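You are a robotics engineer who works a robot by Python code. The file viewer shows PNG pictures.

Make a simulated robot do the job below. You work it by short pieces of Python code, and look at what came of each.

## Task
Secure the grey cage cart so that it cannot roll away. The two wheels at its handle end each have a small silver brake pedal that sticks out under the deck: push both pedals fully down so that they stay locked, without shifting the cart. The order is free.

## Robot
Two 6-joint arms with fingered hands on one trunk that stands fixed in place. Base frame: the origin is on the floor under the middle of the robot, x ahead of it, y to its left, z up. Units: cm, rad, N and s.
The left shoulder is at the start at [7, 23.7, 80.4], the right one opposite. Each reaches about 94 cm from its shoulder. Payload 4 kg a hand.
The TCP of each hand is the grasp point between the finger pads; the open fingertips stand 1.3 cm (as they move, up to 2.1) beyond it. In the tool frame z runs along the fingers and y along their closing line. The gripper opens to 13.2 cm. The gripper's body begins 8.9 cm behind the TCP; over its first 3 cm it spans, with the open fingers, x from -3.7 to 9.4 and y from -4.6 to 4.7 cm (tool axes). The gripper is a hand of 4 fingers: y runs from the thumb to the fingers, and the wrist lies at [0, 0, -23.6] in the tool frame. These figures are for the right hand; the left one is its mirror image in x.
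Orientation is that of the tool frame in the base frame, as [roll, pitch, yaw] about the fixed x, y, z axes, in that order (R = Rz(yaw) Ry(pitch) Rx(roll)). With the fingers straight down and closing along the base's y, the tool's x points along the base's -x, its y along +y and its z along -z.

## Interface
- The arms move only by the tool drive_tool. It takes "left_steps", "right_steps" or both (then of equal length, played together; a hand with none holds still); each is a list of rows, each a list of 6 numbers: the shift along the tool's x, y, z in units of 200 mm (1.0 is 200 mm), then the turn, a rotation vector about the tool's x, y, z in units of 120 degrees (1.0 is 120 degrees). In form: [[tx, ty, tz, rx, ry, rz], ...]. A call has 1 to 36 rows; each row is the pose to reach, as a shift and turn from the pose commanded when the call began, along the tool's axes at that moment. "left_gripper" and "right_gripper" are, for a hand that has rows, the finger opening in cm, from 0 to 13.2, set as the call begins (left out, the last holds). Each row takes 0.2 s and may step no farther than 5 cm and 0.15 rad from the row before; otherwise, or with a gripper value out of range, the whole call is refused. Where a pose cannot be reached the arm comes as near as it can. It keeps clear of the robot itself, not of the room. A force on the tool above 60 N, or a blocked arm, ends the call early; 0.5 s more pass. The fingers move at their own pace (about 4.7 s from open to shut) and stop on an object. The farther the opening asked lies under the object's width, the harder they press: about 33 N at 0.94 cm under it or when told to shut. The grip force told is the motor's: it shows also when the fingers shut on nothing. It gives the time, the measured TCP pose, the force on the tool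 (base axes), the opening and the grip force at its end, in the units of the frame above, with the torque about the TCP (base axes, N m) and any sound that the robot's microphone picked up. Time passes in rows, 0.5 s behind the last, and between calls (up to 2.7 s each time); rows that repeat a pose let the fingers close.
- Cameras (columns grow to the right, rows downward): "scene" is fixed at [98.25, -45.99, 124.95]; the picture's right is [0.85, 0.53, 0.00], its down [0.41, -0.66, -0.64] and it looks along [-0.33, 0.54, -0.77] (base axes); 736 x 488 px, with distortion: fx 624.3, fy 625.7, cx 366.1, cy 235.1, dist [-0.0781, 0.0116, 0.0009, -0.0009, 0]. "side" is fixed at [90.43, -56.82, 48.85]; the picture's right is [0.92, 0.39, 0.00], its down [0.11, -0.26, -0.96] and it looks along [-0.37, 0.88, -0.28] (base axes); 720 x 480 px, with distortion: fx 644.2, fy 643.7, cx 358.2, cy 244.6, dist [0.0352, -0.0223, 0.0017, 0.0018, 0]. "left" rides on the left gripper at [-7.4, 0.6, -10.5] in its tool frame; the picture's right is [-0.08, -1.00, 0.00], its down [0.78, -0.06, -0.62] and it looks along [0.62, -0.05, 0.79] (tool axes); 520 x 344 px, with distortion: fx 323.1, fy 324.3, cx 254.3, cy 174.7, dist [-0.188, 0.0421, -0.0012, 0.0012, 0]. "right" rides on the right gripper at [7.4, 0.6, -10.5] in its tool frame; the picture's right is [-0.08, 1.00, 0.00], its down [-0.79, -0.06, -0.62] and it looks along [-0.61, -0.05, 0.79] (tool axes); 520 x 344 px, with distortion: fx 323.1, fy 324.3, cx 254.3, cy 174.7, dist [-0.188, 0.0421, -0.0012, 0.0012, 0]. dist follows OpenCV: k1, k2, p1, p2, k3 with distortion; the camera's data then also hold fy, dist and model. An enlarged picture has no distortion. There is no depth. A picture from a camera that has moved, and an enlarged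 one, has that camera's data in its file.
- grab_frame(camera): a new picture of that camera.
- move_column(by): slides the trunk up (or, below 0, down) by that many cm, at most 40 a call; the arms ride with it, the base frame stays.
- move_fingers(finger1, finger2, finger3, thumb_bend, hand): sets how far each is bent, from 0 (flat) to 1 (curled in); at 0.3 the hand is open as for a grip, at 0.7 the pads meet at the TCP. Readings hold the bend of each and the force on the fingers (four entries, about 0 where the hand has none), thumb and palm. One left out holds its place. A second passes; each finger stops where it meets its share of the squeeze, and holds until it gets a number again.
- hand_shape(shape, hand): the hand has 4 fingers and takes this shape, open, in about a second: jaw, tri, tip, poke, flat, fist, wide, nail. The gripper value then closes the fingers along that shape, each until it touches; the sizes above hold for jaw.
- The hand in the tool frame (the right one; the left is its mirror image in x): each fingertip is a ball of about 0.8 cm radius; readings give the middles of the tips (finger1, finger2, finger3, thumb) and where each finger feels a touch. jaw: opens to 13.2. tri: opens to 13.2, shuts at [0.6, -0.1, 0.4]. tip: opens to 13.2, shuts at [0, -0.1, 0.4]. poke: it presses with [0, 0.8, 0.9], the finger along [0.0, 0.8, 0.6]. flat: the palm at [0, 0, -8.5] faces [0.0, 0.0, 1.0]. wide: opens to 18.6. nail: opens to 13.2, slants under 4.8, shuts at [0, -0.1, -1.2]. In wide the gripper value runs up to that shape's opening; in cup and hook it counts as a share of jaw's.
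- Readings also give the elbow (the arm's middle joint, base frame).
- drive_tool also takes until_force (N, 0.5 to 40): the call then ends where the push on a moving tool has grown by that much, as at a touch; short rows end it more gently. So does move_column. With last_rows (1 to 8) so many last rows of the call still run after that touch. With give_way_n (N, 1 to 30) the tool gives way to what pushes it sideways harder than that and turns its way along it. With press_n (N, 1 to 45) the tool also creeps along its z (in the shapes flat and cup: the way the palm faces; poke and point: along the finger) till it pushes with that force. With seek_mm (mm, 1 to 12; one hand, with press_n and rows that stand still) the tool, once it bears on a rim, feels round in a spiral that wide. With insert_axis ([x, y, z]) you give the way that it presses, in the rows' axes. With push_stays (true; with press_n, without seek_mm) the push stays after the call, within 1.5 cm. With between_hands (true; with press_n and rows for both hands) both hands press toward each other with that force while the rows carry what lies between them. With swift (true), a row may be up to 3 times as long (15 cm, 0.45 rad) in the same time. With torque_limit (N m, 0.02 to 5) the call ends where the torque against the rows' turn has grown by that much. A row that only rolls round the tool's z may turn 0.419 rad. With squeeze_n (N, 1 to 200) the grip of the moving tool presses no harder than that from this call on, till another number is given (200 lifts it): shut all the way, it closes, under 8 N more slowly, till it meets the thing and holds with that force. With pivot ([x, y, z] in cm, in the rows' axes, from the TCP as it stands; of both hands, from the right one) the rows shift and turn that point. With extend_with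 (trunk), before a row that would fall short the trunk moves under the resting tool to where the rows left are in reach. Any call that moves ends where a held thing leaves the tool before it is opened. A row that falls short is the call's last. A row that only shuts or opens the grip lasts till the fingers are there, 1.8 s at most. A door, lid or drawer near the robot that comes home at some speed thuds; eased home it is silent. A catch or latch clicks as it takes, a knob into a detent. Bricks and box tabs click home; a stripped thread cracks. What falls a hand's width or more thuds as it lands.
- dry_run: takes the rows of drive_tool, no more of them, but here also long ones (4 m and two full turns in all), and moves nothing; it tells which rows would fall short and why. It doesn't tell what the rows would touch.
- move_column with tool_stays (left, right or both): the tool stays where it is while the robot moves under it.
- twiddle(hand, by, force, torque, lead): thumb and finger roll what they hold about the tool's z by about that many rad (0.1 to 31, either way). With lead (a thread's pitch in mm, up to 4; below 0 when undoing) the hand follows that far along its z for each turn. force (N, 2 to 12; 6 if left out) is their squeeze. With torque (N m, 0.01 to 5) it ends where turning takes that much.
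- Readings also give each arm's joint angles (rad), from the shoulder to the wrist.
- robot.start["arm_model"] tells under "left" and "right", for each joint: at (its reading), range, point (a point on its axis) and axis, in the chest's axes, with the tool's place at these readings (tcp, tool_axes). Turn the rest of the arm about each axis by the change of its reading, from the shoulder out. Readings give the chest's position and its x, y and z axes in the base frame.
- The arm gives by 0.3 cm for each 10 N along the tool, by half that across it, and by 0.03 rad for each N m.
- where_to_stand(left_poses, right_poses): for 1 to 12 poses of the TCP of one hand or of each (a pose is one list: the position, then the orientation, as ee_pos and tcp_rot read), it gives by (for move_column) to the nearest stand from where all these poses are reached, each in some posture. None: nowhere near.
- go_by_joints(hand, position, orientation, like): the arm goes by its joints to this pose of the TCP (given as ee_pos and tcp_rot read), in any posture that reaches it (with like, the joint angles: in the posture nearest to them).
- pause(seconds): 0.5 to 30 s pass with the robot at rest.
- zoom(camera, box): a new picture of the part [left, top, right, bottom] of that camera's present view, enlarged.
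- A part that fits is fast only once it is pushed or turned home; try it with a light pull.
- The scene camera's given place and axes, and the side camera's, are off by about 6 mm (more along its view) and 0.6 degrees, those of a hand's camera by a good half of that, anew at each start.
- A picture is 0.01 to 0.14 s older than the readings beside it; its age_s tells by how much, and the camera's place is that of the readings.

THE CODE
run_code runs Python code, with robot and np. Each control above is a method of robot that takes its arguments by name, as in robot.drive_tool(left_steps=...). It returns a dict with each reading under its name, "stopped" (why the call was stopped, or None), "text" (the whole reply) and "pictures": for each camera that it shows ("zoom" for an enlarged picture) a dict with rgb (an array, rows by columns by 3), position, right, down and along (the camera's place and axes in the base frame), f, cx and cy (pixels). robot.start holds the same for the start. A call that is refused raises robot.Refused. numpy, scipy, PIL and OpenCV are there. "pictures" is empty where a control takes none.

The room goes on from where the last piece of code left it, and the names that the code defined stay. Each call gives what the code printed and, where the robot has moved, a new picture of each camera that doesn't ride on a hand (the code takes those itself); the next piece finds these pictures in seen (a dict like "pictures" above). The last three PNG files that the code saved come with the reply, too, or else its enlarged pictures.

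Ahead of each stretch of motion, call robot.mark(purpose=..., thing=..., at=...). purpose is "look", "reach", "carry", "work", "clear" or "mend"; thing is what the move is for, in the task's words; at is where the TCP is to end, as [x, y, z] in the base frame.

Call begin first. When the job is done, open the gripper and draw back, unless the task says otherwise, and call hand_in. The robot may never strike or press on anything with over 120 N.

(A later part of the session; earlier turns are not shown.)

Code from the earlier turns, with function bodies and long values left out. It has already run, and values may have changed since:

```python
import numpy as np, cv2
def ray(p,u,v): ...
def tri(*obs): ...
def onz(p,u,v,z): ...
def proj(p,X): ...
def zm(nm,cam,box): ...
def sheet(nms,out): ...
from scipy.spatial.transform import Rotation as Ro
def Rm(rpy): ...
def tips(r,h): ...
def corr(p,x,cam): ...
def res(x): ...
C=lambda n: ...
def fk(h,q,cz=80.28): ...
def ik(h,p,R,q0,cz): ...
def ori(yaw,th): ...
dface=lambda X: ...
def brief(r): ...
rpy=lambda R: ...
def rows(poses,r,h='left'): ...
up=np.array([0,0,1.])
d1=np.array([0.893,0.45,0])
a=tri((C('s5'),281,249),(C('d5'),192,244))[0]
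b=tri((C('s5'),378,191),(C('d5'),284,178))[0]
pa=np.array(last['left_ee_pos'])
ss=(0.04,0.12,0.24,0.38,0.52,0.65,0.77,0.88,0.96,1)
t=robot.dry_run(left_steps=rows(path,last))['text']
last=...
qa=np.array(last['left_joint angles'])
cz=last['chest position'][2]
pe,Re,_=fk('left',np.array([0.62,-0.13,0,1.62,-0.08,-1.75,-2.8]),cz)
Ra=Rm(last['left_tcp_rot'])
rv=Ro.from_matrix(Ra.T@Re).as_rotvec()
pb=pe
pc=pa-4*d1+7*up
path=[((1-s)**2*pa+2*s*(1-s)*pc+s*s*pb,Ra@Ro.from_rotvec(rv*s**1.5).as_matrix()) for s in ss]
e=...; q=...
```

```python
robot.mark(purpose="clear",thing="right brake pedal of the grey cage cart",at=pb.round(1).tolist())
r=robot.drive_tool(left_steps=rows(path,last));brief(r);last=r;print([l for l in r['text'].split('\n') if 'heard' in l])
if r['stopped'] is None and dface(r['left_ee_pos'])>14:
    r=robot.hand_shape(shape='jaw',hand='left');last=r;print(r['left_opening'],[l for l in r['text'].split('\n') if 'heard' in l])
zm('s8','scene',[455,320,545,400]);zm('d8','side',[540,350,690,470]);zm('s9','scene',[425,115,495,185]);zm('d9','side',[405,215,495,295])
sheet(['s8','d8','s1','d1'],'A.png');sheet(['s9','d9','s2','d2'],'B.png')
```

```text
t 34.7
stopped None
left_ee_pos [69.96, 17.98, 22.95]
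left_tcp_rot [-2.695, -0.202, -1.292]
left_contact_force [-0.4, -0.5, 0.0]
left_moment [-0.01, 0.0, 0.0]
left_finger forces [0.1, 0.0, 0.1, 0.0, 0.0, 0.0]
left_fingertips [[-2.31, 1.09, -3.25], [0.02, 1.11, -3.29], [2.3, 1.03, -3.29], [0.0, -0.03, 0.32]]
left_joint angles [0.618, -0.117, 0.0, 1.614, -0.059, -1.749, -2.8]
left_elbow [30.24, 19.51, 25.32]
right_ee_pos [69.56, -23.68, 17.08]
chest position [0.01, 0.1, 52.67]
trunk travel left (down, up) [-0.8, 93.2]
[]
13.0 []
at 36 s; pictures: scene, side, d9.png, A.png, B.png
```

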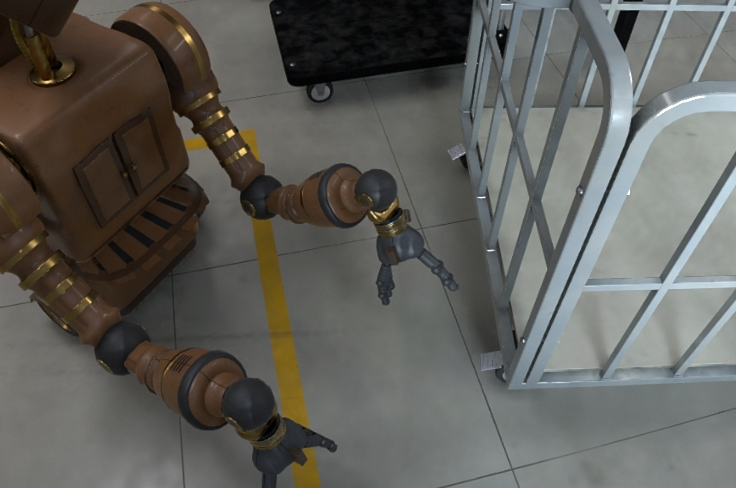

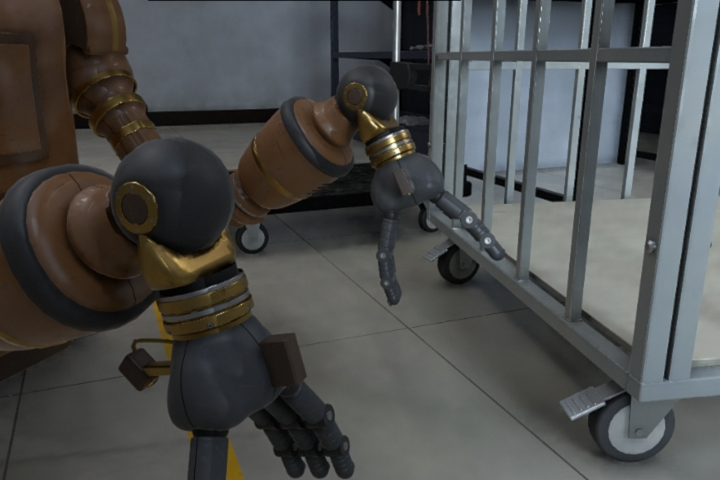

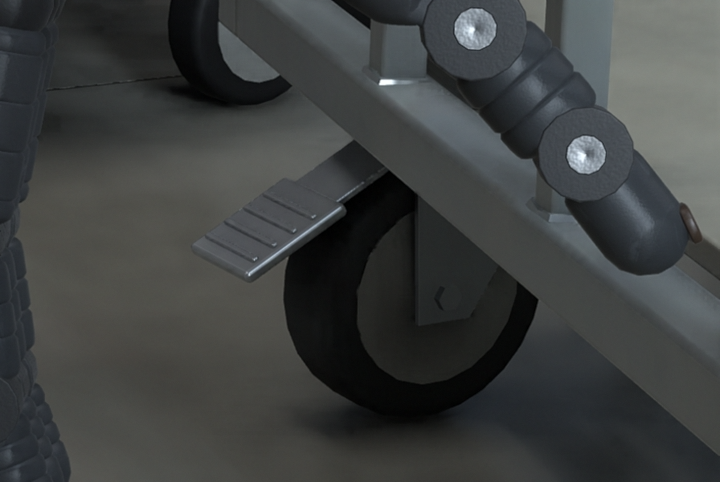

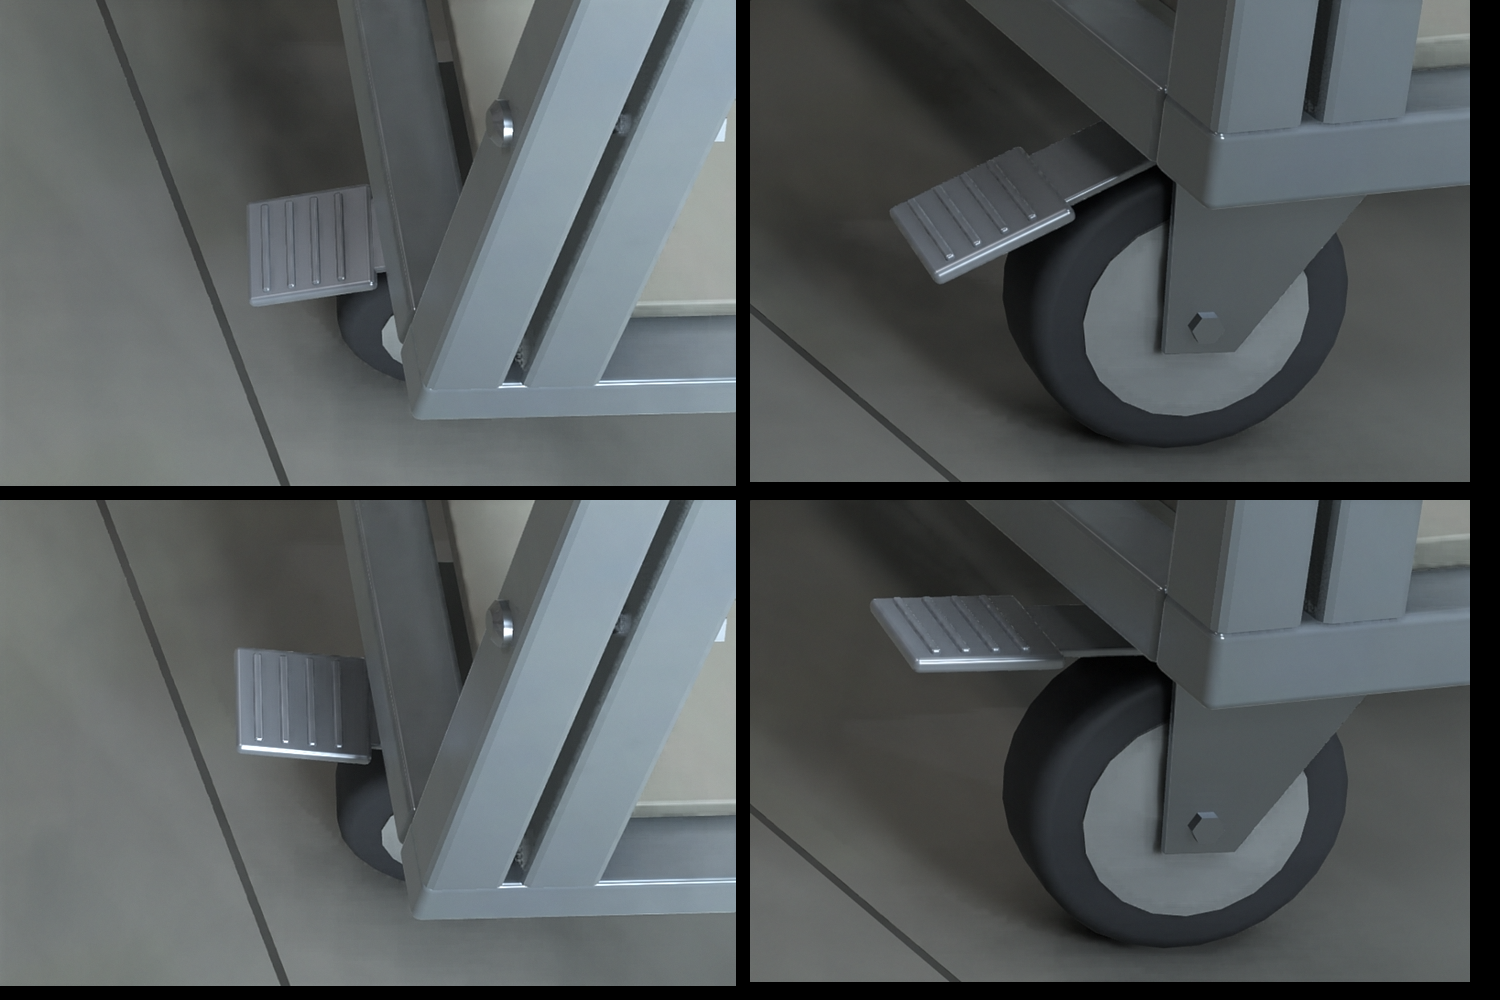

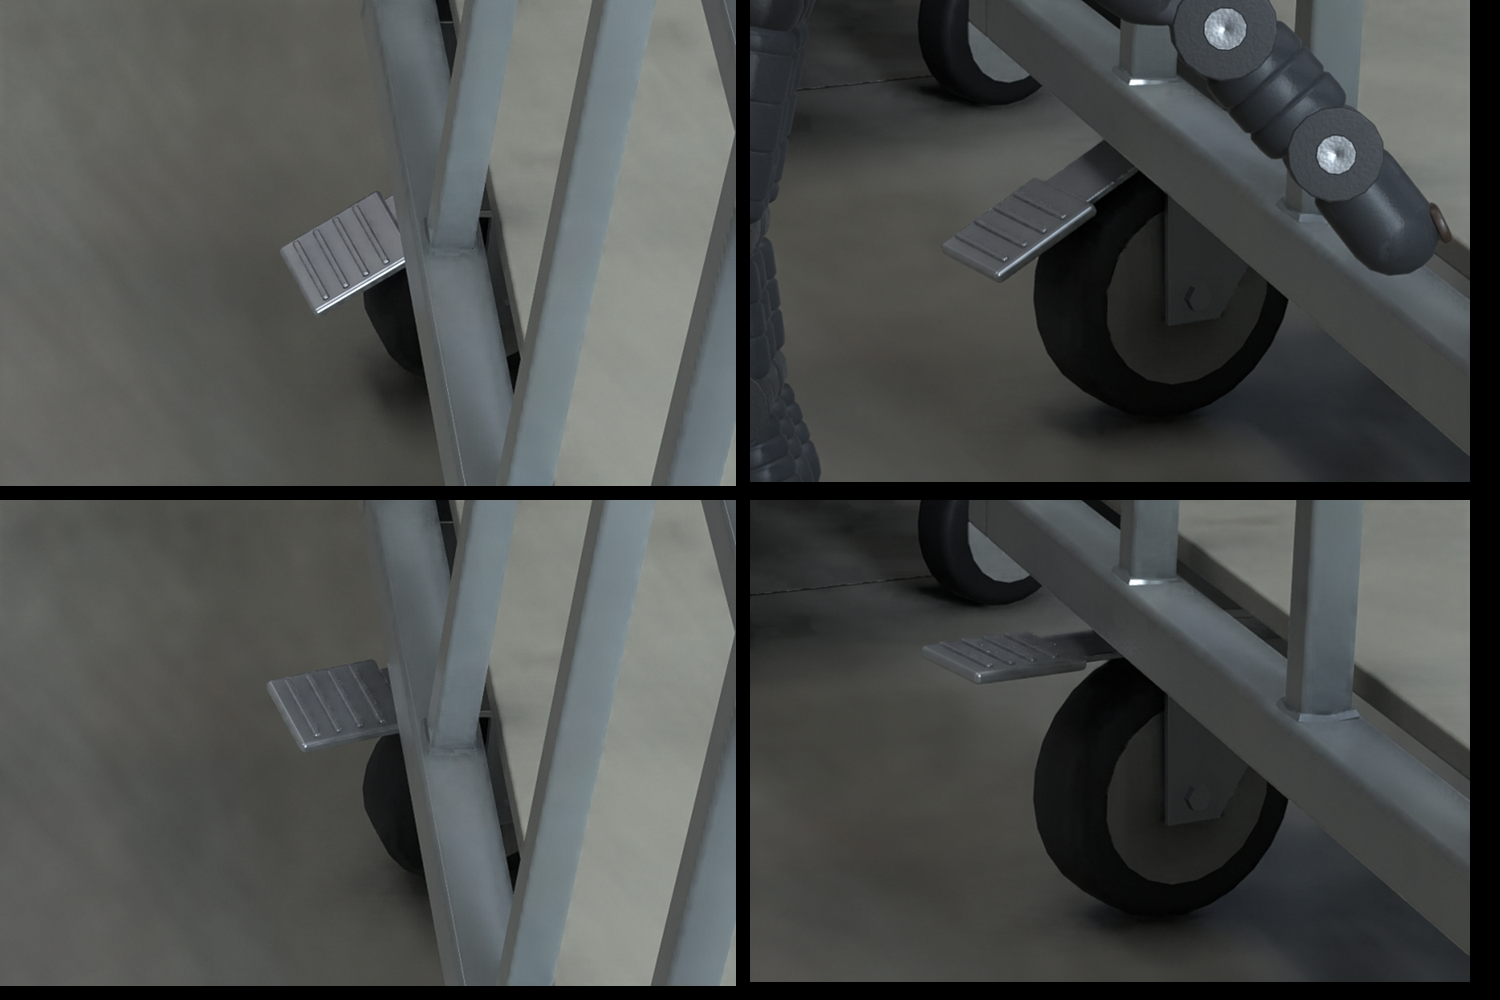

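Request:
hand_in()

```text
Handed in.
```

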